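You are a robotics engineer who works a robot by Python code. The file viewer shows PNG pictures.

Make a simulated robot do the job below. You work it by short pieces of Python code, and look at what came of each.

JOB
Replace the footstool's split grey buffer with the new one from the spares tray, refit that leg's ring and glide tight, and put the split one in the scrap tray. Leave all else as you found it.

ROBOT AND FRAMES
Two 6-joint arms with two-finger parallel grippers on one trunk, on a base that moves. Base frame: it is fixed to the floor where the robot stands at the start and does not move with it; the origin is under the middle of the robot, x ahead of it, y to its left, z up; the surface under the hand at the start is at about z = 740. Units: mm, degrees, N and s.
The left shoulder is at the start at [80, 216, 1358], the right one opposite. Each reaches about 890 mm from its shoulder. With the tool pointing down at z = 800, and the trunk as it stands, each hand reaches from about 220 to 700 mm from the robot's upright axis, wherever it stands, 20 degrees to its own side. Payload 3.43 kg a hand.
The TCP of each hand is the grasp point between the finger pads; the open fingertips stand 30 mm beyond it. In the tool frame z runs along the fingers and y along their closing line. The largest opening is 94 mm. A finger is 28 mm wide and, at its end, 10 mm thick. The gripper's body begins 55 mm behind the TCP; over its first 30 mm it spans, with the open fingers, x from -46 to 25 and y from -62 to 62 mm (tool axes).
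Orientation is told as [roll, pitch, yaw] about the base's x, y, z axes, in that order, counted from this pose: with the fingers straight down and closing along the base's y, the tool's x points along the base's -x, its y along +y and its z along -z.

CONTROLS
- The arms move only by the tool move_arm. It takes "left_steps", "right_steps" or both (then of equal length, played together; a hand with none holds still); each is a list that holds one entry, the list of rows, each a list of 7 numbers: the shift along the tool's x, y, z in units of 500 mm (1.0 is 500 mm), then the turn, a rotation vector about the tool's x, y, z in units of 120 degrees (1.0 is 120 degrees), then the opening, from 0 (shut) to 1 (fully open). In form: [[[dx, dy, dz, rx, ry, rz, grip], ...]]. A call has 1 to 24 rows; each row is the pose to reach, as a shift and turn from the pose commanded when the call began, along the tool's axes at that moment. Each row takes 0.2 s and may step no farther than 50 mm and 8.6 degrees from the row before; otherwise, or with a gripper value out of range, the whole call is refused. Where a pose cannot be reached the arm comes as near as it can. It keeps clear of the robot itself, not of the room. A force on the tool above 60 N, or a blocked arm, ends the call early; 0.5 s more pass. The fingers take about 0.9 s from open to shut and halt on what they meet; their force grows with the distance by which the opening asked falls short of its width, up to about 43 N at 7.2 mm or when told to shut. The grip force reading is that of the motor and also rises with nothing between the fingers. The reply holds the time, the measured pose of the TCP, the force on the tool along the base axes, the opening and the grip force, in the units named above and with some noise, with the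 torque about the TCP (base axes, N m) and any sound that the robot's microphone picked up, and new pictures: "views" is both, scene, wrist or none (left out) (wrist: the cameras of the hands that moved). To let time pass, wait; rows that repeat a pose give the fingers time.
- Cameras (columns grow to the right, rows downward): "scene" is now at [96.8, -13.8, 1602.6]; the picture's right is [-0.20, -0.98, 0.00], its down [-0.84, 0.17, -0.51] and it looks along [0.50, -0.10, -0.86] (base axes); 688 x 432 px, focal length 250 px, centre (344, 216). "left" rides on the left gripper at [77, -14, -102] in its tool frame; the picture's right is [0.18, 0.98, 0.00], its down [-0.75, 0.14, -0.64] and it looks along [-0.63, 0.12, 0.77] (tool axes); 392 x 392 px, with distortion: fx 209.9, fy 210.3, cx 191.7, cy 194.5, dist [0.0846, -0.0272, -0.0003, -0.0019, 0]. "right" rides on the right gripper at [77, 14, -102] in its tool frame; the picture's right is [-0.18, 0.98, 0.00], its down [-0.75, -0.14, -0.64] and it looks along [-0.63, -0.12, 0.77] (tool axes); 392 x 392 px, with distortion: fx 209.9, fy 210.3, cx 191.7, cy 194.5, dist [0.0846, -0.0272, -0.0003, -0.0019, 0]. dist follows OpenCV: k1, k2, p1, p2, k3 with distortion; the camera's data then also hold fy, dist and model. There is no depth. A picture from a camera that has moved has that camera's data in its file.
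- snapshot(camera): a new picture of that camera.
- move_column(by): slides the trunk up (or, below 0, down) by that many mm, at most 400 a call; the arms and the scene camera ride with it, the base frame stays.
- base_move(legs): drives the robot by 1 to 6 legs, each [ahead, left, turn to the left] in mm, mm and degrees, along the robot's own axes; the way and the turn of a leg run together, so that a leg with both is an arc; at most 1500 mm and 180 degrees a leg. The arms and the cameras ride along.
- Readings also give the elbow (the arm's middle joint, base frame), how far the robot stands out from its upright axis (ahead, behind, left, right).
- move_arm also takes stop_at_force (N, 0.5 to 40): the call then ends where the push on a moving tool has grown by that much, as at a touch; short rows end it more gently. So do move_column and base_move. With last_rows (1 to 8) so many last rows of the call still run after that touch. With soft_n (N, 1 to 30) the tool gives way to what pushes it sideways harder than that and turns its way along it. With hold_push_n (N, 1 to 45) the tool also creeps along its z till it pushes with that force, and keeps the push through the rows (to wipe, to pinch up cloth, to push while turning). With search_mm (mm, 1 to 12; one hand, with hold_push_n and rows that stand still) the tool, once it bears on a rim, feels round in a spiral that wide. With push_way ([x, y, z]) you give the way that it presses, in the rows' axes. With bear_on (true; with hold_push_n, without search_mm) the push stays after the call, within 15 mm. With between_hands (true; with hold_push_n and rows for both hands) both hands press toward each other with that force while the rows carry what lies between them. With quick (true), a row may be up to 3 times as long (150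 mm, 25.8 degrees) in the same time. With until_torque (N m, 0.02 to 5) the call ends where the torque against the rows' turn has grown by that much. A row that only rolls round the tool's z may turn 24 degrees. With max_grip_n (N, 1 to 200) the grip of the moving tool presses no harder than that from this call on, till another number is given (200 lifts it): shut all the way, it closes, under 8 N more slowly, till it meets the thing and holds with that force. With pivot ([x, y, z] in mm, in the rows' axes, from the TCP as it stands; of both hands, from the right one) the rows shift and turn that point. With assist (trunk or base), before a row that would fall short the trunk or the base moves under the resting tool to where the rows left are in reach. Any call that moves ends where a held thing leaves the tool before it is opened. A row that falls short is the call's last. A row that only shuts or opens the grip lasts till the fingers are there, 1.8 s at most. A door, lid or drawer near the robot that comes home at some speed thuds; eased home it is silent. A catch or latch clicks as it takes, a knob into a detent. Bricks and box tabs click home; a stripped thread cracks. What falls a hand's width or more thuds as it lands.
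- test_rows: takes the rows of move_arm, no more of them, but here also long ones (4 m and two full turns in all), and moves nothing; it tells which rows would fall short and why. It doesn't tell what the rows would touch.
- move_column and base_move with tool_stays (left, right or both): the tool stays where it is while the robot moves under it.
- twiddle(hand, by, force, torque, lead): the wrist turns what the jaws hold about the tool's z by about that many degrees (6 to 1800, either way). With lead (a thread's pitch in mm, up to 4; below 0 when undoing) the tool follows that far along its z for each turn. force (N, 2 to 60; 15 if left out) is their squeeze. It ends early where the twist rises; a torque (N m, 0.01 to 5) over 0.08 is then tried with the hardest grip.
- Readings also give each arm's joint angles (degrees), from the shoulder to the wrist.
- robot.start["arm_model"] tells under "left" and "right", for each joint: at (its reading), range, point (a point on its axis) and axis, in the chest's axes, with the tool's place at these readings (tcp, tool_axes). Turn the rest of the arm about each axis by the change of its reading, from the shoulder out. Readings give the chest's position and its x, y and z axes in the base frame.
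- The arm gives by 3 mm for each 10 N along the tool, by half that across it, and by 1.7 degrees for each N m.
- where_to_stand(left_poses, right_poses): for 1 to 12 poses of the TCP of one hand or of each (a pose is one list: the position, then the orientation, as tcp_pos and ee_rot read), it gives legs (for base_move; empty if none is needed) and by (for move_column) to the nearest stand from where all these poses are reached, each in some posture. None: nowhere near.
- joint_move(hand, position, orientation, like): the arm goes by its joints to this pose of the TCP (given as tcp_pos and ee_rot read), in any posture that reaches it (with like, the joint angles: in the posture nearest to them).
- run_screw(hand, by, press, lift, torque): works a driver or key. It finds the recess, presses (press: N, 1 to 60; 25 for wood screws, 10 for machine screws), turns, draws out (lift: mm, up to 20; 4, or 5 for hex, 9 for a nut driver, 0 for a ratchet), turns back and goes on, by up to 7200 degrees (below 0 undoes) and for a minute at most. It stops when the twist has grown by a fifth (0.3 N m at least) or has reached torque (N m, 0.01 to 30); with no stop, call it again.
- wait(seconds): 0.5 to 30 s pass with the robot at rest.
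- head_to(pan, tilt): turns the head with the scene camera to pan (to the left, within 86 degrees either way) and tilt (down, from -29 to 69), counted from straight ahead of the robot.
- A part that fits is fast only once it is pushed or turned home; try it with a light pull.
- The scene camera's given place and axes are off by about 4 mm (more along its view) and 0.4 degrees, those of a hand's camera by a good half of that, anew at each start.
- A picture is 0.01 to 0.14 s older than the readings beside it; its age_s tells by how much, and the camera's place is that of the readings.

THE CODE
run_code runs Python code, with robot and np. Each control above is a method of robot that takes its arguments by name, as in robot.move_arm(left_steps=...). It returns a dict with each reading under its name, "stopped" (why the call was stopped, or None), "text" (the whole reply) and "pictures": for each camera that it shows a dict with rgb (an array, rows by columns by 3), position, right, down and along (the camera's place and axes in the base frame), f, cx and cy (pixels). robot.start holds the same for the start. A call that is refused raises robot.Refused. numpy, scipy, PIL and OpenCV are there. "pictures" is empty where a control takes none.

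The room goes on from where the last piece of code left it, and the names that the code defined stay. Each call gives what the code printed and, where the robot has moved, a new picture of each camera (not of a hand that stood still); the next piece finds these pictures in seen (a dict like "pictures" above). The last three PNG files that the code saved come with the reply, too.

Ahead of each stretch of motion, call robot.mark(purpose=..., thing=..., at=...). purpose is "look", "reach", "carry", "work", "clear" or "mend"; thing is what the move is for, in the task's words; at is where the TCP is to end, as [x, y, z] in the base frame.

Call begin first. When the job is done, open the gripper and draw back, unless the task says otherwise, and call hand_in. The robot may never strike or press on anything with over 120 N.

Request:
begin()

```text
The code runs in /workdir/runs/start0.
clock: 0.0
left_tcp_pos: [459.5, 25.9, 903.4]
left_ee_rot: [0.0, 0.0, 0.1]
left_ft_force: [0.3, 0.7, 0.9]
left_torque: [-0.04, -0.01, -0.03]
left_width: 94.1
left_gripper_force: 0.0
left_joint angles: [-26.5, 13.4, 0.0, 100.8, 0.0, -114.2, 26.5]
left_elbow: [187.8, 163.0, 1013.8]
right_tcp_pos: [464.6, -437.4, 874.9]
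right_ee_rot: [0.1, 0.0, 0.0]
right_ft_force: [0.6, -0.8, 0.4]
right_torque: [0.01, 0.02, 0.0]
right_width: 93.9
right_gripper_force: 0.1
right_joint angles: [29.9, 15.1, 0.0, 92.9, 0.0, -108.0, -29.9]
right_elbow: [192.1, -282.3, 1017.4]
trunk travel left (down, up): [-689.0, 151.0]
robot x, y, heading: [-2.5, 2.3, 0.1]
stands out: [517.0, 332.0, 309.0, 499.0]
chest position: [0.1, 0.0, 1357.7]
chest axes: [[1.0, 0.0, -0.0002], [0.0, 1.0, 0.0001], [0.0002, -0.0001, 1.0]]
head pan, tilt: [-11.6, 59.5]
at 0 s; pictures: scene, right, left
```

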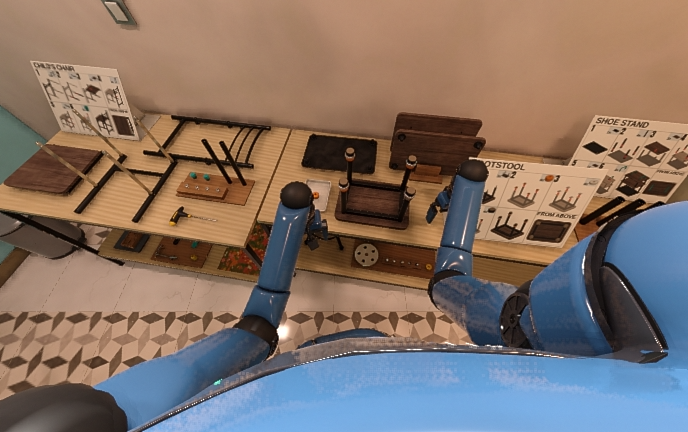

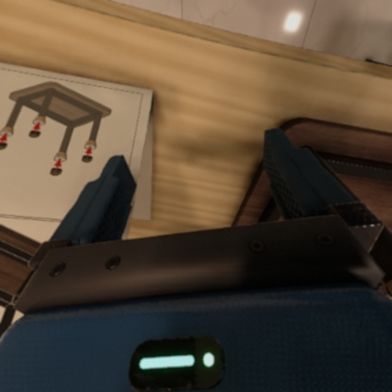

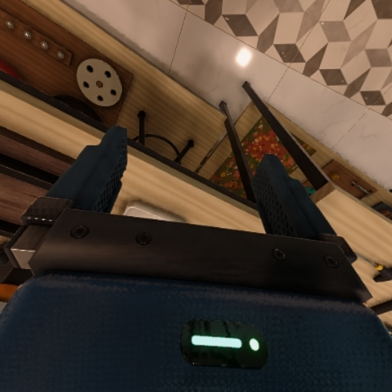

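```python
from PIL import Image
import cv2, json
print(robot.start.keys())
for k,v in robot.start.items():
    if k not in('pictures',): print(k, v if k!='text' else '')
p=robot.start['pictures']
for c in p:
    print(c,{k:v for k,v in p[c].items() if k!='rgb'})
def crop(img,box,scale,name):
    x0,y0,x1,y1=box
    im=Image.fromarray(img[y0:y1,x0:x1]).resize(((x1-x0)*scale,(y1-y0)*scale),Image.LANCZOS)
    im.save(name)
crop(p['scene']['rgb'],(270,100,470,280),5,'a.png')
crop(p['scene']['rgb'],(440,100,688,280),5,'b.png')
```

```text
dict_keys(['stopped', 'text', 'clock', 'left_tcp_pos', 'left_ee_rot', 'left_ft_force', 'left_torque', 'left_width', 'left_gripper_force', 'left_joint angles', 'left_elbow', 'right_tcp_pos', 'right_ee_rot', 'right_ft_force', 'right_torque', 'right_width', 'right_gripper_force', 'right_joint angles', 'right_elbow', 'trunk travel left (down, up)', 'robot x, y, heading', 'stands out', 'chest position', 'chest axes', 'head pan, tilt', 'pictures', 'arm_model'])
stopped None
text 
clock 0.0
left_tcp_pos [459.5, 25.9, 903.4]
left_ee_rot [0.0, 0.0, 0.1]
left_ft_force [0.3, 0.7, 0.9]
left_torque [-0.04, -0.01, -0.03]
left_width 94.1
left_gripper_force 0.0
left_joint angles [-26.5, 13.4, 0.0, 100.8, 0.0, -114.2, 26.5]
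left_elbow [187.8, 163.0, 1013.8]
right_tcp_pos [464.6, -437.4, 874.9]
right_ee_rot [0.1, 0.0, 0.0]
right_ft_force [0.6, -0.8, 0.4]
right_torque [0.01, 0.02, 0.0]
right_width 93.9
right_gripper_force 0.1
right_joint angles [29.9, 15.1, 0.0, 92.9, 0.0, -108.0, -29.9]
right_elbow [192.1, -282.3, 1017.4]
trunk travel left (down, up) [-689.0, 151.0]
robot x, y, heading [-2.5, 2.3, 0.1]
stands out [517.0, 332.0, 309.0, 499.0]
chest position [0.1, 0.0, 1357.7]
chest axes [[1.0, 0.0, -0.0002], [0.0, 1.0, 0.0001], [0.0002, -0.0001, 1.0]]
head pan, tilt [-11.6, 59.5]
arm_model {'left': {'at': [-26.52, 13.39, 0.0, 100.85, 0.0, -114.24, 26.52], 'range': [[-107.0, 107.0], [-66.0, 124.0], [0.0, 0.0], [2.0, 147.0], [-164.0, 164.0], [-115.0, 115.0], [-172.0, 172.0]], 'point': [[79.7, 215.8, 102.1], [79.7, 215.7, 0.2], [102.3, 204.5, -105.6], [187.1, 162.2, -343.8], [283.6, 114.0, -335.8], [459.8, 26.1, -247.1], [459.8, 26.1, -317.1]], 'axis': [[-0.0002, 0.0001, 1.0], [-0.4465, -0.8948, 0.0], [0.0, 0.0, 0.0], [-0.4465, -0.8948, 0.0], [-0.8158, 0.4071, -0.4108], [-0.4465, -0.8948, 0.0], [-0.0003, 0.0001, 1.0]], 'slides': [False, False, False, False, False, False, False], 'tcp': [459.8, 26.1, -452.1], 'tool_axes': [[-1.0, 0.0, -0.0003], [0.0, 1.0, -0.0001], [0.0003, -0.0001, -1.0]]}, 'right': {'at': [29.89, 15.08, 0.0, 92.88, 0.0, -107.95, -29.89], 'range': [[-107.0, 107.0], [-66.0, 124.0], [0.0, 0.0], [2.0, 147.0], [-164.0, 164.0], [-115.0, 115.0], [-172.0, 172.0]], 'point': [[79.7, -215.5, 102.1], [79.7, -215.5, 0.2], [104.3, -229.6, -104.7], [192.5, -280.3, -340.1], [286.2, -334.2, -343.9], [464.3, -436.6, -277.3], [464.3, -436.6, -347.3]], 'axis': [[0.0002, -0.0001, -1.0], [-0.4984, -0.867, 0.0], [0.0, 0.0, 0.0], [-0.4984, -0.867, 0.0], [0.8247, -0.4741, 0.3084], [-0.4984, -0.8669, 0.0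], [0.0002, -0.0001, -1.0]], 'slides': [False, False, False, False, False, False, False], 'tcp': [464.3, -436.6, -482.3], 'tool_axes': [[-1.0, 0.0, -0.0002], [0.0, 1.0, -0.0001], [0.0002, -0.0001, -1.0]]}}
scene {'position': array([  96.8,  -13.8, 1602.6]), 'right': array([-0.201 , -0.9796,  0.    ]), 'down': array([-0.844 ,  0.1732, -0.5076]), 'along': array([ 0.4973, -0.102 , -0.8616]), 'f': 249.7, 'cx': 344.0, 'cy': 216.0, 'age_s': 0.024}
right {'position': array([ 387.6, -421.6,  976.6]), 'right': array([ 1.839e-01,  9.829e-01, -8.000e-04]), 'down': array([ 0.7543, -0.1407,  0.6412]), 'along': array([ 0.6302, -0.1186, -0.7673]), 'f': 209.9, 'cx': 191.7, 'cy': 194.5, 'fy': 210.3, 'dist': array([ 0.0846, -0.0272, -0.0003, -0.0019,  0.    ]), 'model': 'radial', 'age_s': 0.045}
left {'position': array([ 382.9,   12.5, 1007.3]), 'right': array([-1.838e-01,  9.829e-01,  7.000e-04]), 'down': array([0.7545, 0.1407, 0.641 ]), 'along': array([ 0.63  ,  0.1184, -0.7675]), 'f': 209.9, 'cx': 191.7, 'cy': 194.5, 'fy': 210.3, 'dist': array([ 0.0846, -0.0272, -0.0003, -0.0019,  0.    ]), 'model': 'radial', 'age_s': 0.029}
at 0 s; pictures: a.png, b.png
```

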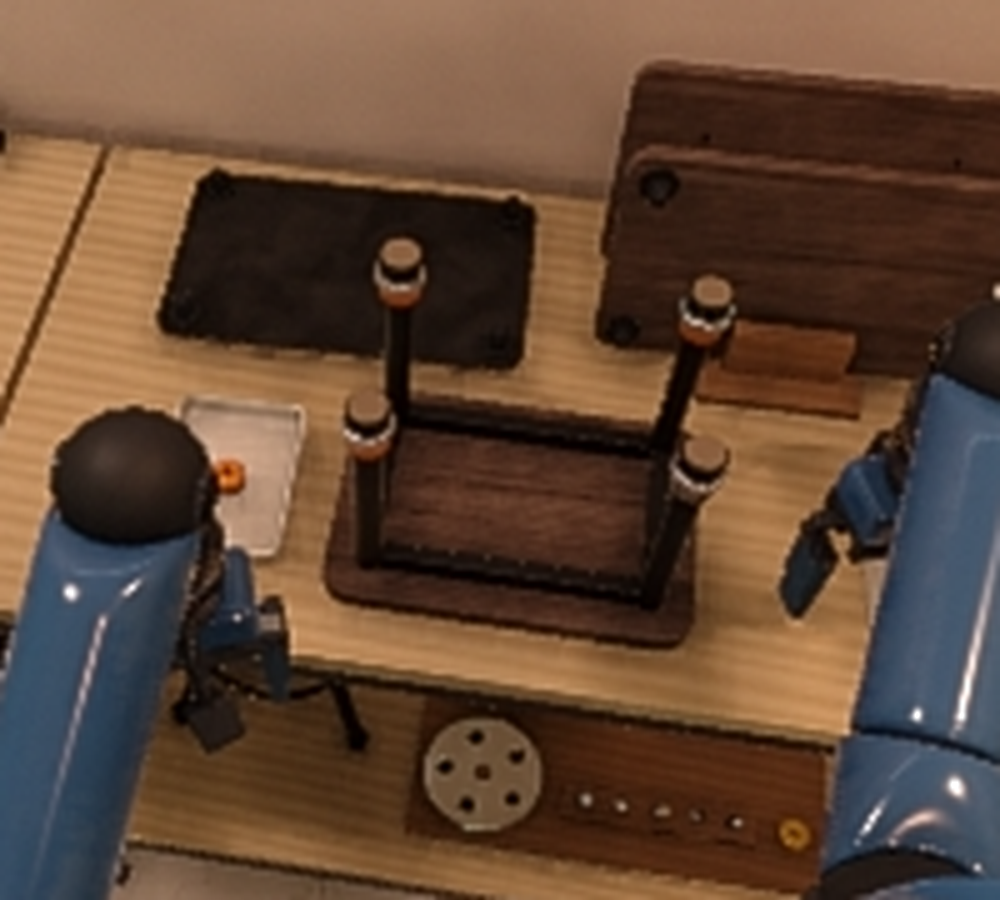

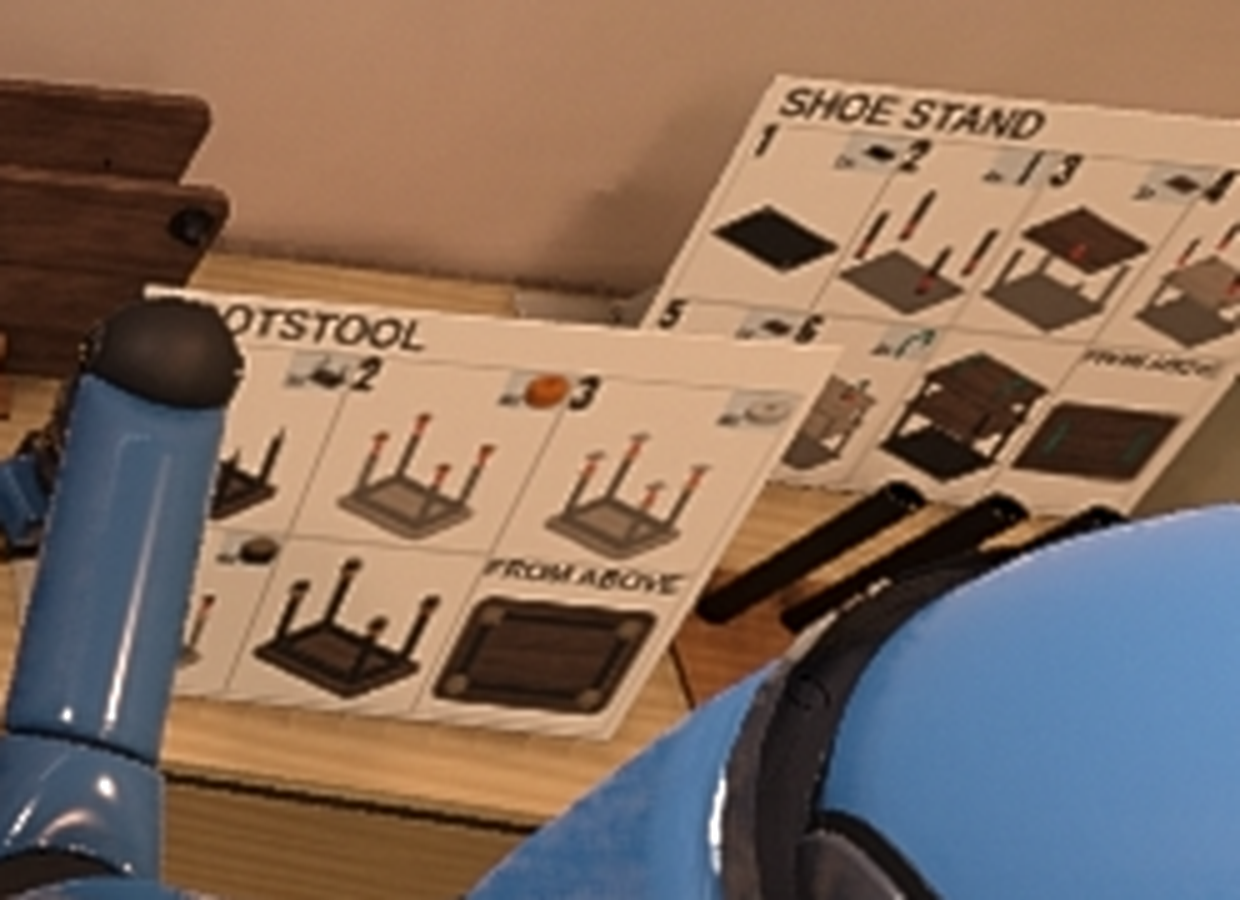

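```python
from scipy.spatial.transform import Rotation as Rot
def ray(cam,u,v):
    if 'dist' in cam and cam['dist'] is not None:
        K=np.array([[cam['f'],0,cam['cx']],[0,cam.get('fy',cam['f']),cam['cy']],[0,0,1]])
        x,y=cv2.undistortPoints(np.array([[[u,v]]],float),K,np.array(cam['dist'],float))[0,0]
    else:
        x=(u-cam['cx'])/cam['f'];y=(v-cam['cy'])/cam['f']
    d=np.array(cam['right'])*x+np.array(cam['down'])*y+np.array(cam['along'])
    return np.array(cam['position'],float),d/np.linalg.norm(d)
def atz(cam,u,v,z):
    o,d=ray(cam,u,v);return o+d*(z-o[2])/d[2]
def proj(cam,P):
    P=np.atleast_2d(np.array(P,float))-np.array(cam['position'])
    Q=np.stack([P@np.array(cam['right']),P@np.array(cam['down']),P@np.array(cam['along'])],1)
    K=np.array([[cam['f'],0,cam['cx']],[0,cam.get('fy',cam['f']),cam['cy']],[0,0,1]])
    D=np.array(cam['dist'],float) if 'dist' in cam else np.zeros(5)
    return cv2.projectPoints(Q,np.zeros(3),np.zeros(3),K,D)[0][:,0,:]
def tri(obs):
    A=np.zeros((3,3));b=np.zeros(3)
    for cam,u,v in obs:
        o,d=ray(cam,u,v);M=np.eye(3)-np.outer(d,d);A+=M;b+=M@o
    P=np.linalg.solve(A,b)
    return P,[np.round(proj(c,P)[0]-[u,v],1) for c,u,v in obs]
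def avg(camera,n=8):
    ims=[];
    for i in range(n):
        r=robot.snapshot(camera=camera);c=r['pictures'][camera];ims.append(c['rgb'].astype(float))
    c=dict(c);c['rgb']=np.clip(np.mean(ims,0),0,255).astype(np.uint8);return c
S0=avg('scene',10)
print(robot.snapshot(camera='scene')['text'])
def crop(img,box,scale,name,gamma=1.0):
    x0,y0,x1,y1=box
    a=img[y0:y1,x0:x1]
    if gamma!=1: a=(255*(a/255.)**gamma).astype(np.uint8)
    im=Image.fromarray(a).resize(((x1-x0)*scale,(y1-y0)*scale),Image.BICUBIC)
    im.save(name)
crop(S0['rgb'],(325,135,425,235),10,'a.png',0.7)
crop(S0['rgb'],(260,160,360,260),10,'b.png',0.8)
crop(S0['rgb'],(0,40,344,300),3,'c.png',0.8)
for n,(u,v) in dict(stool_nl=(335,218),stool_nr=(408,229),tray_fl=(307,180),tray_fr=(331,181),tray_nr=(325,211),buffer=(315.6,195),edge1=(270,222),edge2=(430,247),grey=(545,160)).items():
    print(n,atz(S0,u,v,745).round())
```

```text
taken
stool_nl [590. -78. 745.]
stool_nr [ 485. -346.  745.]
tray_fl [802.   6. 745.]
tray_fr [776. -95. 745.]
tray_nr [630. -45. 745.]
buffer [716. -19. 745.]
edge1 [623. 175. 745.]
edge2 [ 397. -401.  745.]
grey [  699. -1080.   745.]
at 0 s; pictures: a.png, b.png, c.png
```

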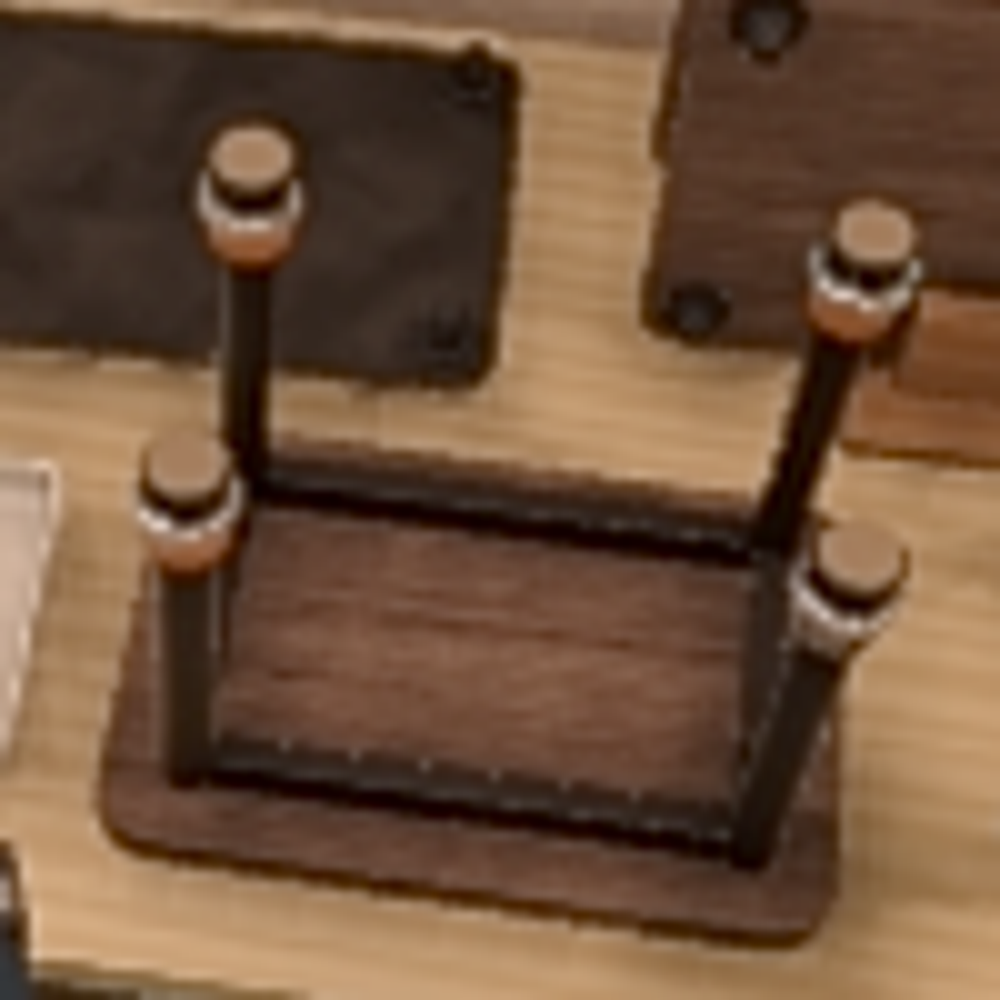

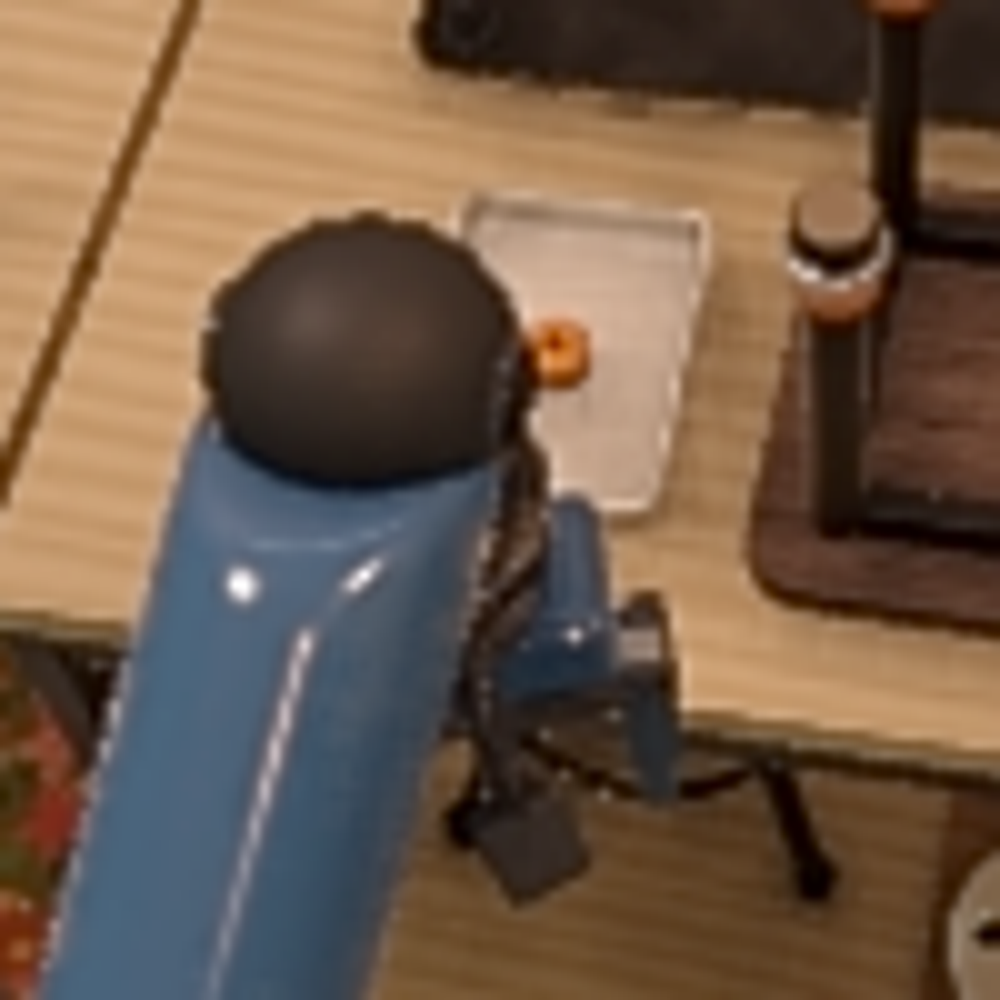

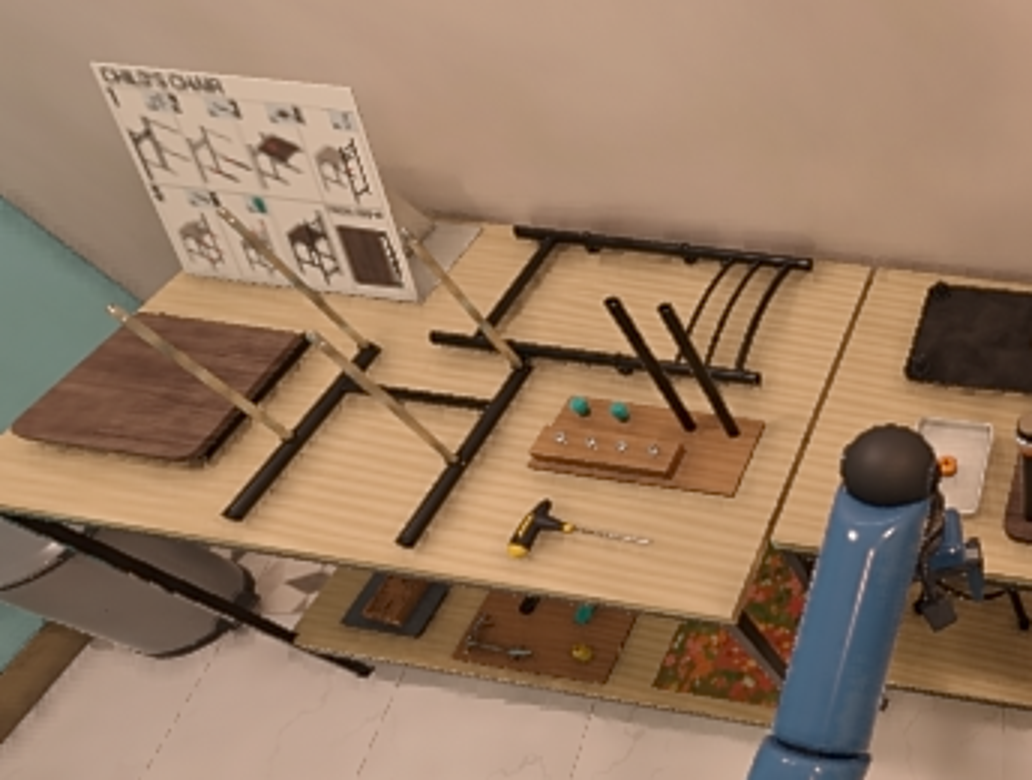

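```python
def c2p(box,scale,x,y): return box[0]+(x+0.5)/scale-0.5, box[1]+(y+0.5)/scale-0.5
B=(325,135)
legs={'FL':((250,490),(251,158)),'FR':((772,555),(876,235)),'NL':((186,775),(187,465)),'NR':((748,858),(862,558))}
for n,(b,t) in legs.items():
    pb=atz(S0,*c2p(B,10,*b),760)
    o,d=ray(S0,*c2p(B,10,*t))
    s=np.dot(pb[:2]-o[:2],d[:2])/np.dot(d[:2],d[:2])
    print(n,pb.round(),(o+s*d).round(), [atz(S0,*c2p(B,10,*t),z).round() for z in (930,950)])
R0=avg('right',6);L0=avg('left',6)
Image.fromarray(np.hstack([L0['rgb'][::-1,::-1],R0['rgb'][::-1,::-1]])).resize((1568,784),Image.BICUBIC).save('a.png')
crop(S0['rgb'],(410,140,520,260),8,'b.png',0.8)
print(atz(L0,128,204,750),atz(L0,160,215,750))
print(atz(R0,152,90,742),atz(R0,0,65,742),atz(R0,150,218,742), atz(R0,290,120,758))
```

```text
FL [ 735. -169.  760.] [ 736. -166.  952.] [array([ 757., -171.,  930.]), array([ 737., -166.,  950.])]
FR [ 658. -375.  760.] [ 658. -374.  948.] [array([ 674., -384.,  930.]), array([ 657., -373.,  950.])]
NL [ 602. -114.  760.] [ 601. -115.  955.] [array([ 621., -119.,  930.]), array([ 605., -116.,  950.])]
NR [ 521. -320.  760.] [ 521. -319.  955.] [array([ 537., -331.,  930.]), array([ 524., -322.,  950.])]
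[633.26766002 -46.98264487 750.        ] [649.56290259   6.72317107 750.        ]
[ 437.50849817 -471.9647668   742.        ] [ 394.98386515 -602.9800882   742.        ] [ 616.10215811 -532.33872553  742.        ] [ 487.76682128 -337.55050944  758.        ]
at 0 s; pictures: a.png, b.png
```

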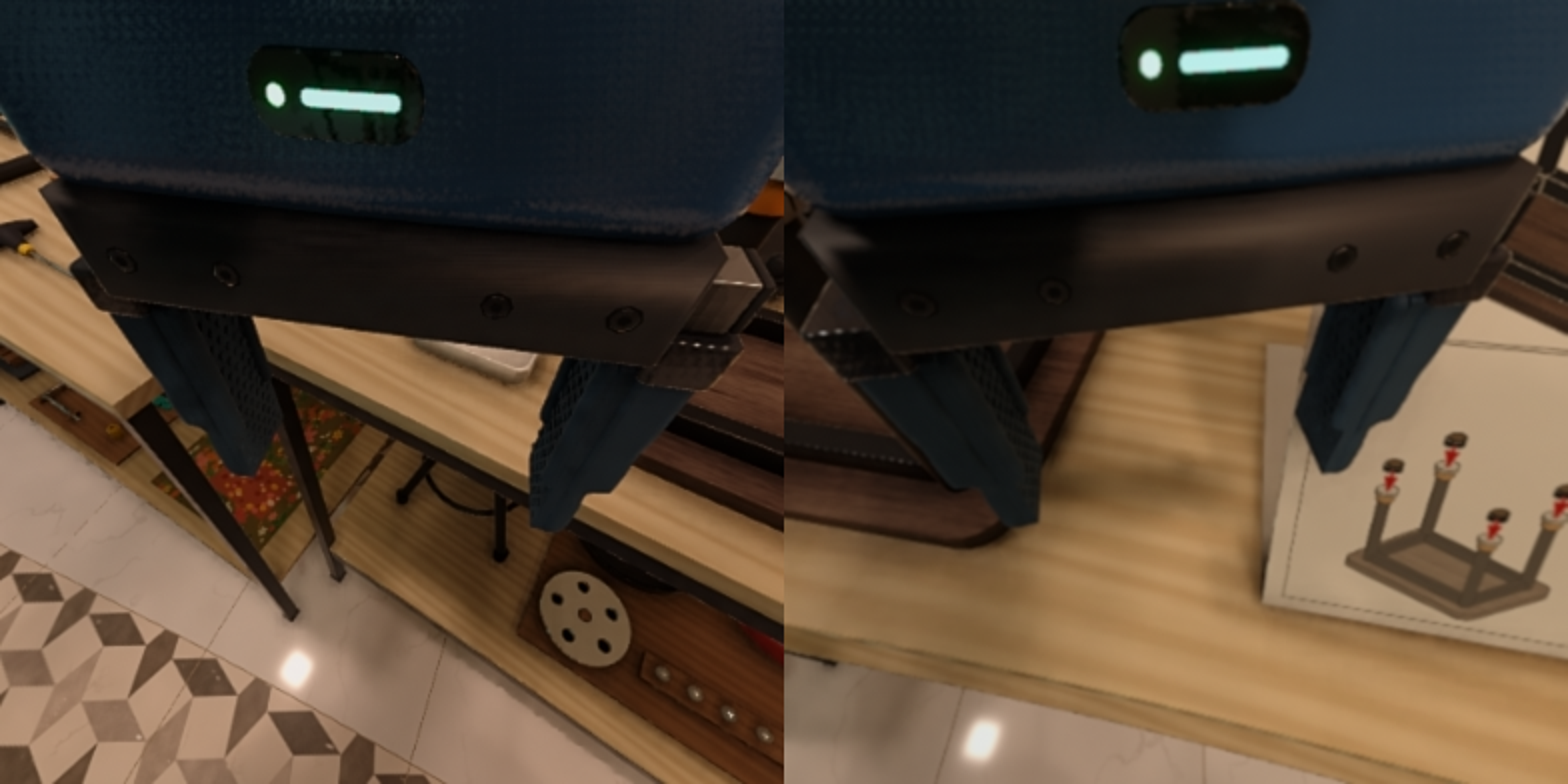

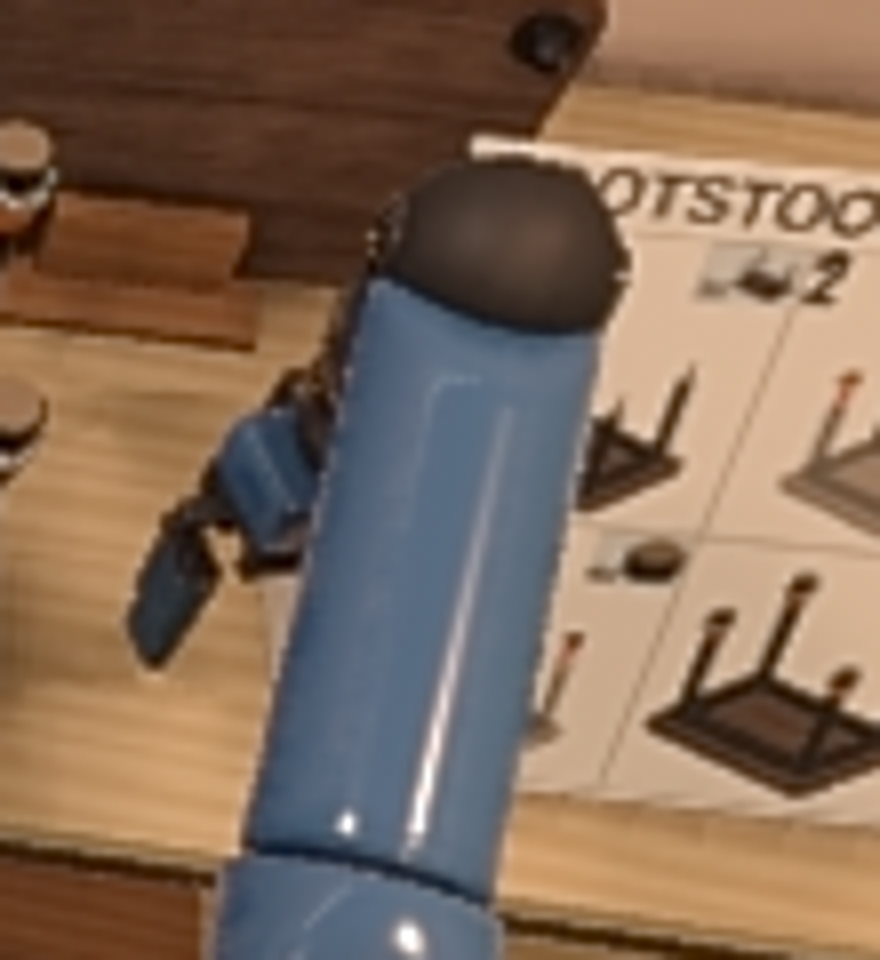

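```python
from scipy.spatial.transform import Slerp
R00=np.diag([-1.,1,-1])
def Rm(rpy): return Rot.from_euler('xyz',rpy,degrees=True).as_matrix()@R00
def rpy_of(R): return Rot.from_matrix(R@R00).as_euler('xyz',degrees=True)
last=dict(robot.start)
GR={'left':1.0,'right':1.0}
def upd(r):
    global last
    last=r;return r
def pose(h): return np.array(last[h+'_tcp_pos'],float),Rm(last[h+'_ee_rot'])
def show(r=None,hs=('left','right')):
    r=r or last
    print('t',r['clock'],'stopped',r['stopped'],'chest z',r['chest position'][2])
    for h in hs: print(h,r[h+'_tcp_pos'],r[h+'_ee_rot'],'F',r[h+'_ft_force'],'T',r[h+'_torque'],'w',r[h+'_width'],'gf',r[h+'_gripper_force'],'q',r[h+'_joint angles'])
def curve(pts,rad=40):
    pts=[np.array(p,float) for p in pts];out=[pts[0]]
    for i in range(1,len(pts)-1):
        a,b,c=pts[i-1:i+2];la=np.linalg.norm(b-a);lc=np.linalg.norm(c-b)
        r1=min(rad,la*0.5);r2=min(rad,lc*0.5)
        p0=b+(a-b)/max(la,1e-9)*r1;p2=b+(c-b)/max(lc,1e-9)*r2
        for t in np.linspace(0,1,12): out.append((1-t)**2*p0+2*t*(1-t)*b+t*t*p2)
    out.append(pts[-1]);out=np.array(out)
    s=np.r_[0,np.cumsum(np.linalg.norm(np.diff(out,axis=0),axis=1))]
    return out,s
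def ease(n,a=0.25):
    t=np.linspace(0,1,401);v=np.minimum(1,np.minimum(t/a,(1-t)/a))*0.85+0.15
    s=np.r_[0,np.cumsum((v[1:]+v[:-1])/2)];s/=s[-1]
    return np.interp(np.arange(1,n+1)/n,t,s)
def plan(h,pts,rpy=None,grip=None,n=None,rad=40,step=40,rwin=(0,1),gwin=(0,1)):
    p0,R0_=pose(h)
    if np.ndim(pts[0])==0: pts=[pts]
    c,s=curve([p0]+list(pts),rad)
    R1=R0_ if rpy is None else Rm(rpy)
    rv=Rot.from_matrix(R0_.T@R1).as_rotvec(degrees=True)
    need=max(2,int(np.ceil(s[-1]*1.28/step)),int(np.ceil(np.linalg.norm(rv)*1.28/8.0/(rwin[1]-rwin[0]))))
    if n=='ask': return need
    n=n or min(need,24)
    g0=GR[h];g1=g0 if grip is None else grip
    rows=[]
    for u in ease(n):
        p=np.array([np.interp(u*s[-1],s,c[:,k]) for k in range(3)]) if s[-1]>1e-6 else p0
        ur=np.clip((u-rwin[0])/(rwin[1]-rwin[0]),0,1);ug=np.clip((u-gwin[0])/(gwin[1]-gwin[0]),0,1)
        rows.append([*(R0_.T@(p-p0)/500),*(rv*ur/120),float(g0+(g1-g0)*ug)])
    return [[float(x) for x in r] for r in rows]
def go(left=None,right=None,n=None,test=False,**kw):
    spec={h:d for h,d in(('left',left),('right',right)) if d}
    n=n or min(24,max(plan(h,n='ask',**d) for h,d in spec.items()))
    args={h+'_steps':[plan(h,n=n,**d)] for h,d in spec.items()}
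    if test: return robot.test_rows(**args)['text']
    r=upd(robot.move_arm(**args,**kw))
    for h in spec: GR[h]=args[h+'_steps'][0][-1][6]
    show(r,tuple(spec));return r
# bench frame
ang=np.radians(-21.2);ea=np.array([np.cos(ang),np.sin(ang),0]);eb=np.array([-np.sin(ang),np.cos(ang),0])
def ab(P): P=np.array(P,float);return np.array([P@ea,P@eb,P[2]]).round()
def W(a,b,z): return a*ea+b*eb+np.array([0,0,z])
for n,(u,v,z) in dict(lb_corner=(245,247,745),gap=(256,221,745),edge=(430,247,745),base=(350,329,300),base2=(350,329,400),wristL=(280,195,745),shelf=(352,266,250)).items(): print(n,atz(S0,u,v,z).round(),ab(atz(S0,u,v,z)))
for z in (900,950,1000): print('sign top',z,ab(atz(S0,469,157,z)))
print('sign foot',ab([437,-472,742]))
print(robot.where_to_stand(left_poses=[[716,-19,775,0,0,-21],[521,-320,1000,0,0,-21]],right_poses=[[521,-320,1010,0,0,-21],[521,-320,940,0,0,-21],[490,-400,772,0,0,-21]])['text'])
```

```text
lb_corner [535. 272. 745.] [400. 447. 745.]
gap [639. 229. 745.] [513. 445. 745.]
edge [ 397. -401.  745.] [ 515. -231.  745.]
base [229. -70. 300.] [239.  17. 300.]
base2 [219. -66. 400.] [228.  18. 400.]
wristL [746. 127. 745.] [649. 388. 745.]
shelf [ 549. -152.  250.] [567.  56. 250.]
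sign top 900 [ 839. -333.  900.]
sign top 950 [ 786. -308.  950.]
sign top 1000 [ 733. -282. 1000.]
sign foot [ 578. -282.  742.]
legs: [[150.0, 0.0, 0.0], [0.0, 0.0, -30.0]]
by: 100.0
at 0 s; pictures: scene
```

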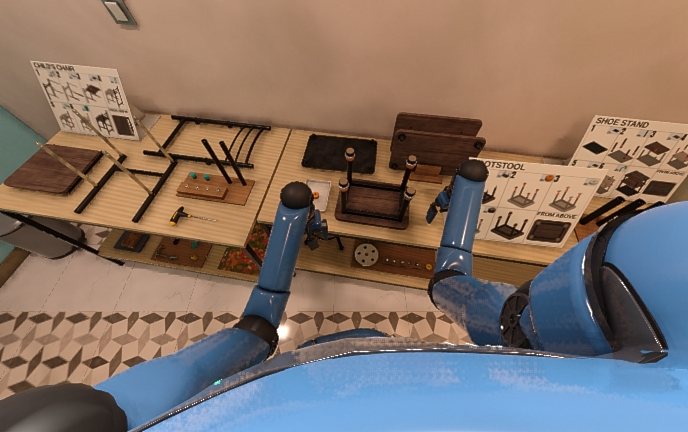

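```python
robot.mark(purpose='reach',thing='glide of the leg with the split buffer',at=[470,-300,1005])
r=upd(robot.move_column(by=115));show(r)
L=dict(pts=[[520,235,1000]],rpy=[0,0,0])
Rr=dict(pts=[[462,-400,1003],[468,-300,1005]],rpy=[0,0,-21])
print(go(L,Rr,test=True))
```

```text
t 2.0 stopped None chest z 1471.1
left [460.2, 26.3, 1018.4] [0.0, 0.0, 0.1] F [0.1, 0.4, 0.8] T [-0.01, -0.02, -0.01] w 94.1 gf 0.0 q [-26.5, 13.5, 0.0, 100.8, 0.0, -114.3, 26.5]
right [465.1, -438.2, 989.7] [0.1, 0.1, 0.0] F [0.2, -0.1, -0.3] T [0.0, -0.03, 0.02] w 93.9 gf 0.1 q [29.9, 15.1, 0.0, 92.9, 0.0, -108.1, -29.9]
every row is in reach
at 2 s; pictures: scene, right, left
```

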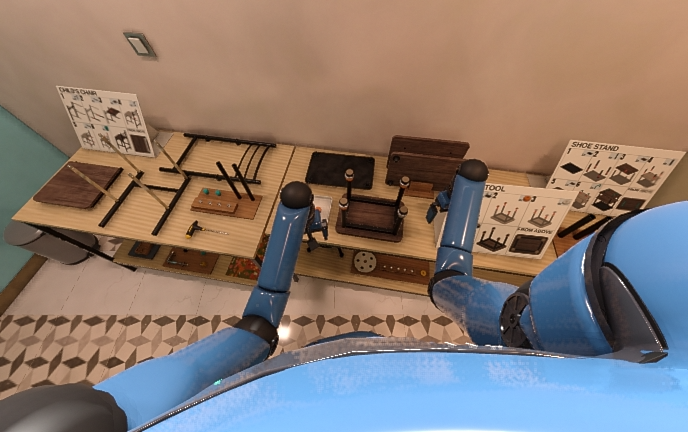

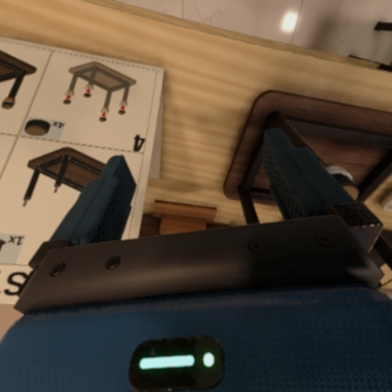

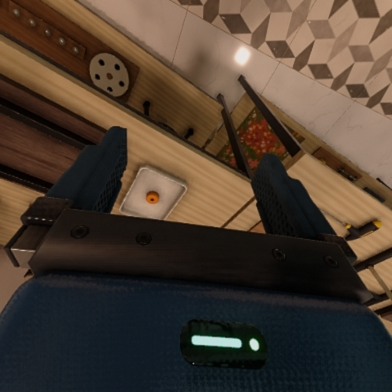

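```python
S1=avg('scene',8);L1=avg('left',6);R1=avg('right',6)
def up(c,gamma=0.7,scale=3,box=(0,0,392,260)):
    x0,y0,x1,y1=box
    a=(255*(c['rgb'][y0:y1,x0:x1][::-1,::-1]/255.)**gamma).astype(np.uint8)
    return Image.fromarray(a).resize(((x1-x0)*scale,(y1-y0)*scale),Image.BICUBIC)
up(L1).save('a.png');up(R1).save('b.png')
crop(S1['rgb'],(330,120,688,300),4,'c.png',0.8)
```

```text
at 2 s; pictures: a.png, b.png, c.png
```

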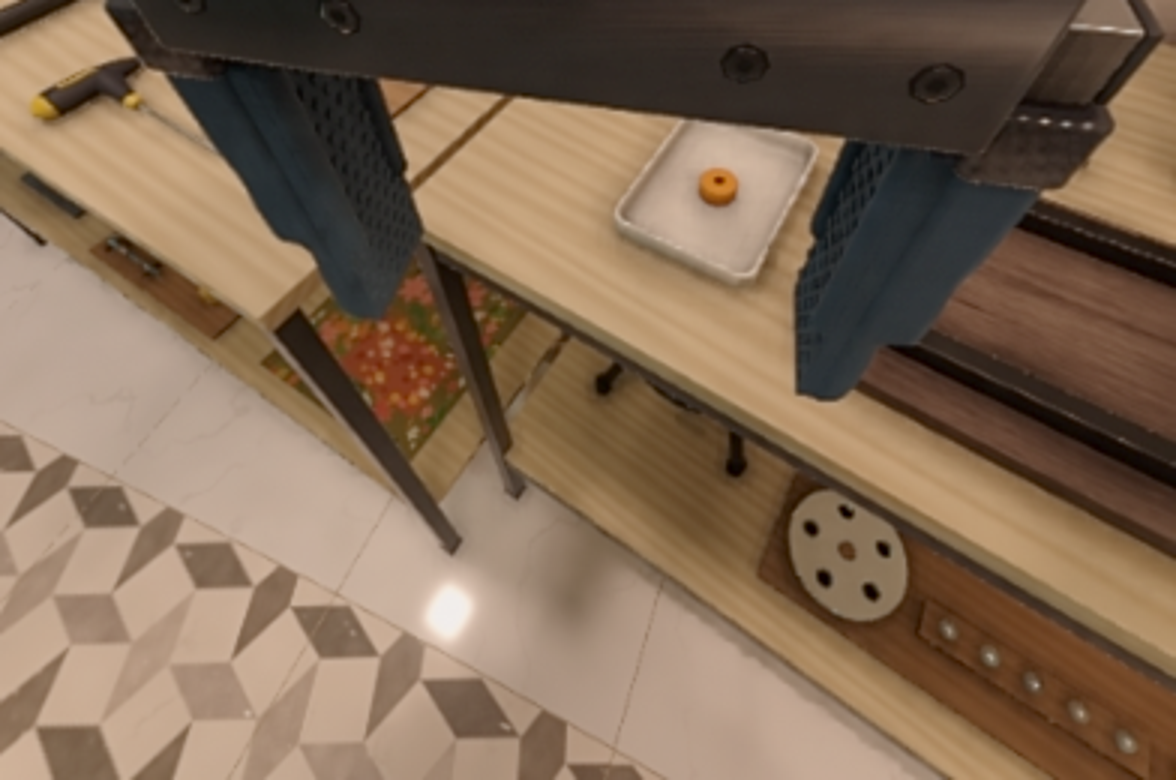

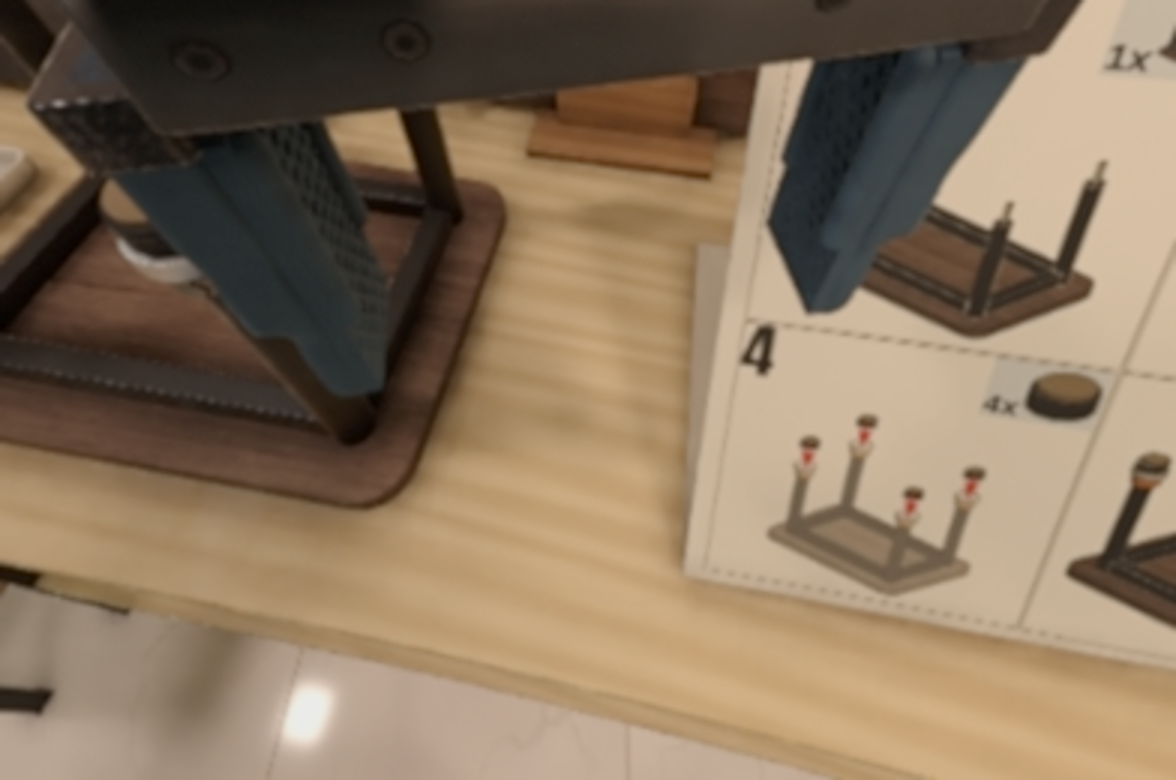

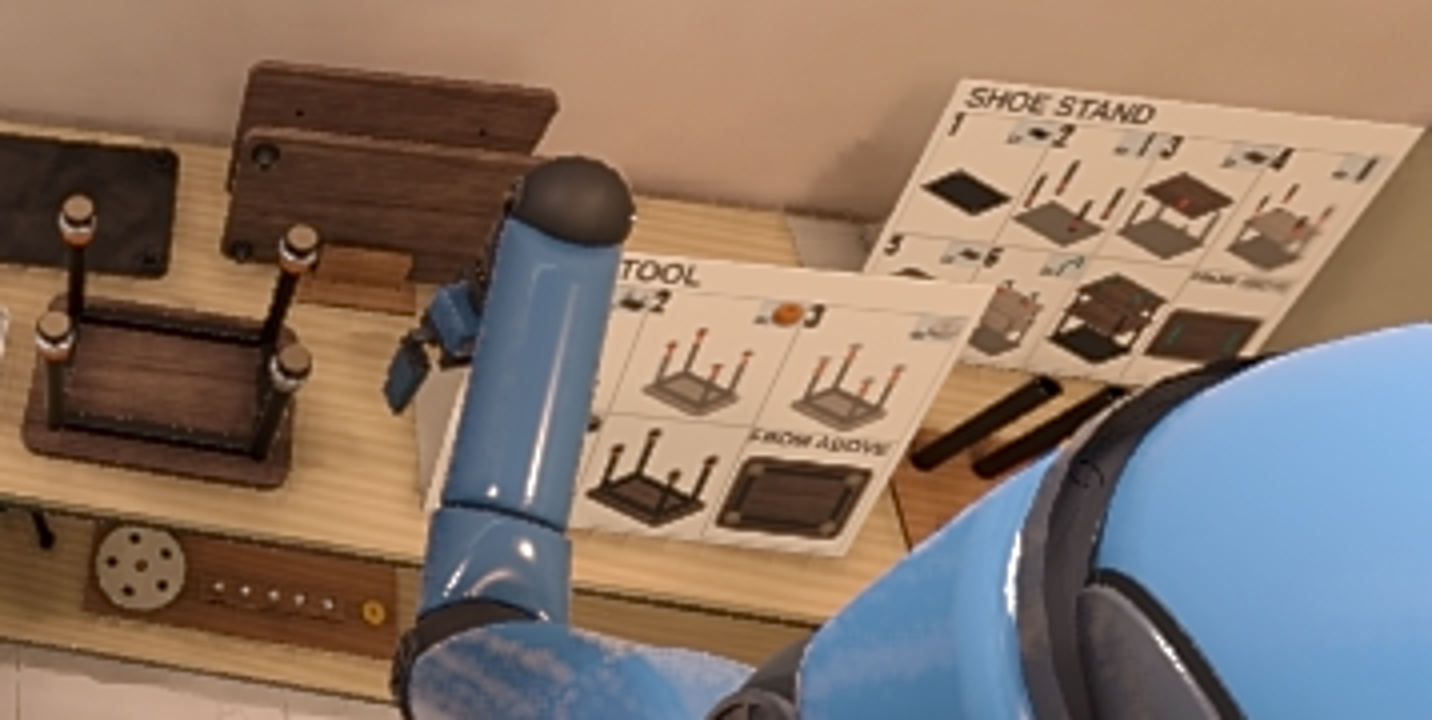

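```python
robot.mark(purpose='look',thing='scrap tray',at=last['right_tcp_pos'])
r=upd(robot.head_to(pan=-80,tilt=32));SA=r['pictures']['scene']
Image.fromarray(SA['rgb']).resize((1376,864),Image.BICUBIC).save('a.png')
```

```text
at 4 s; pictures: scene, a.png
```

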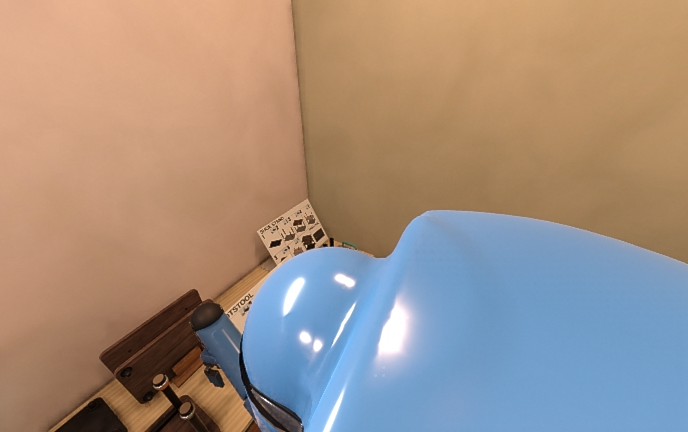

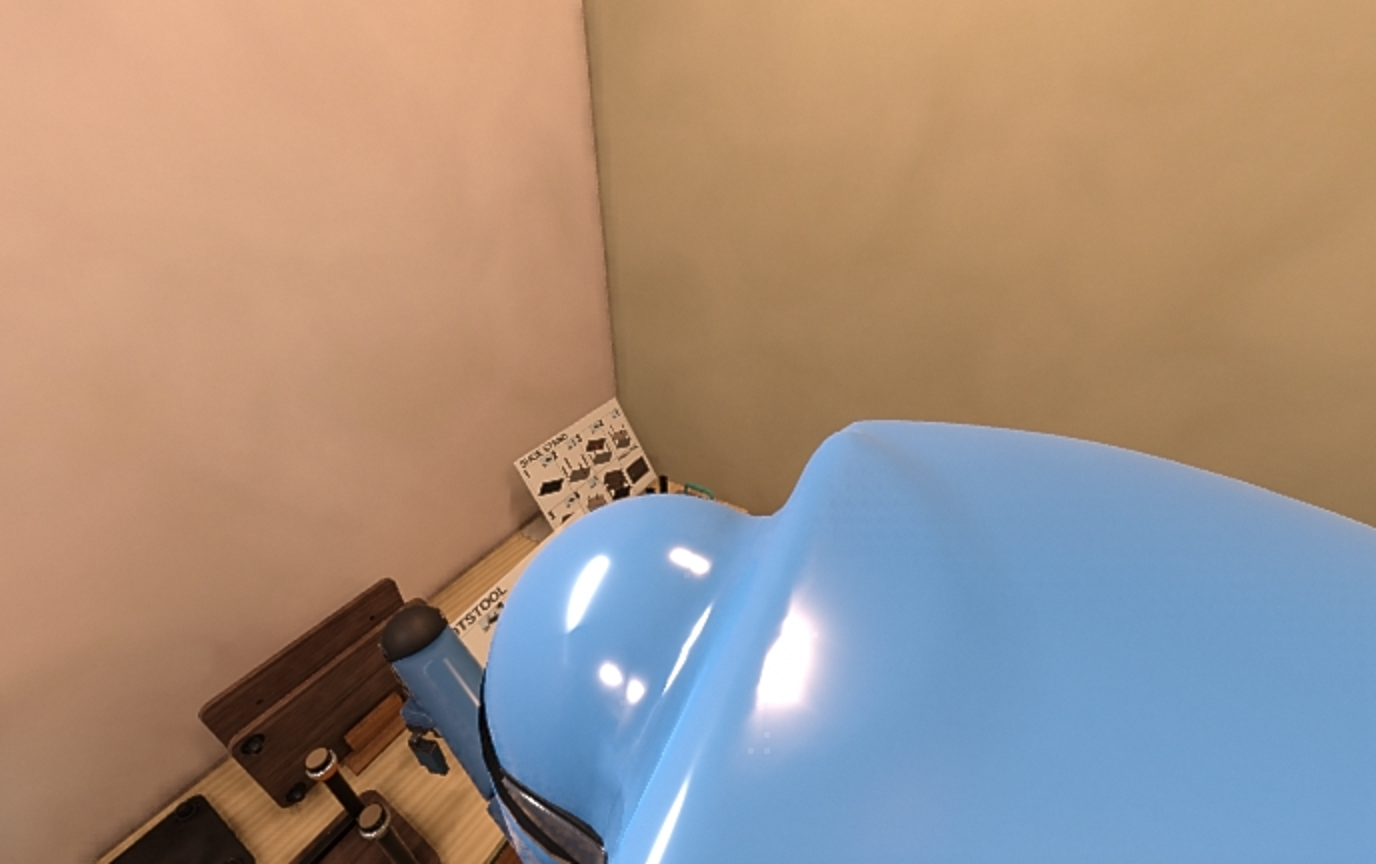

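```python
r=upd(robot.head_to(pan=80,tilt=32));SB=r['pictures']['scene']
crop(SA['rgb'],(240,180,400,290),7,'a.png')
up(L0,0.6,4,(0,0,200,200)).save('b.png')
print(SA['position'],SB['position'])
```

```text
[  46.   -89.4 1755.5] [  46.1   89.1 1755.6]
at 7 s; pictures: scene, a.png, b.png
```

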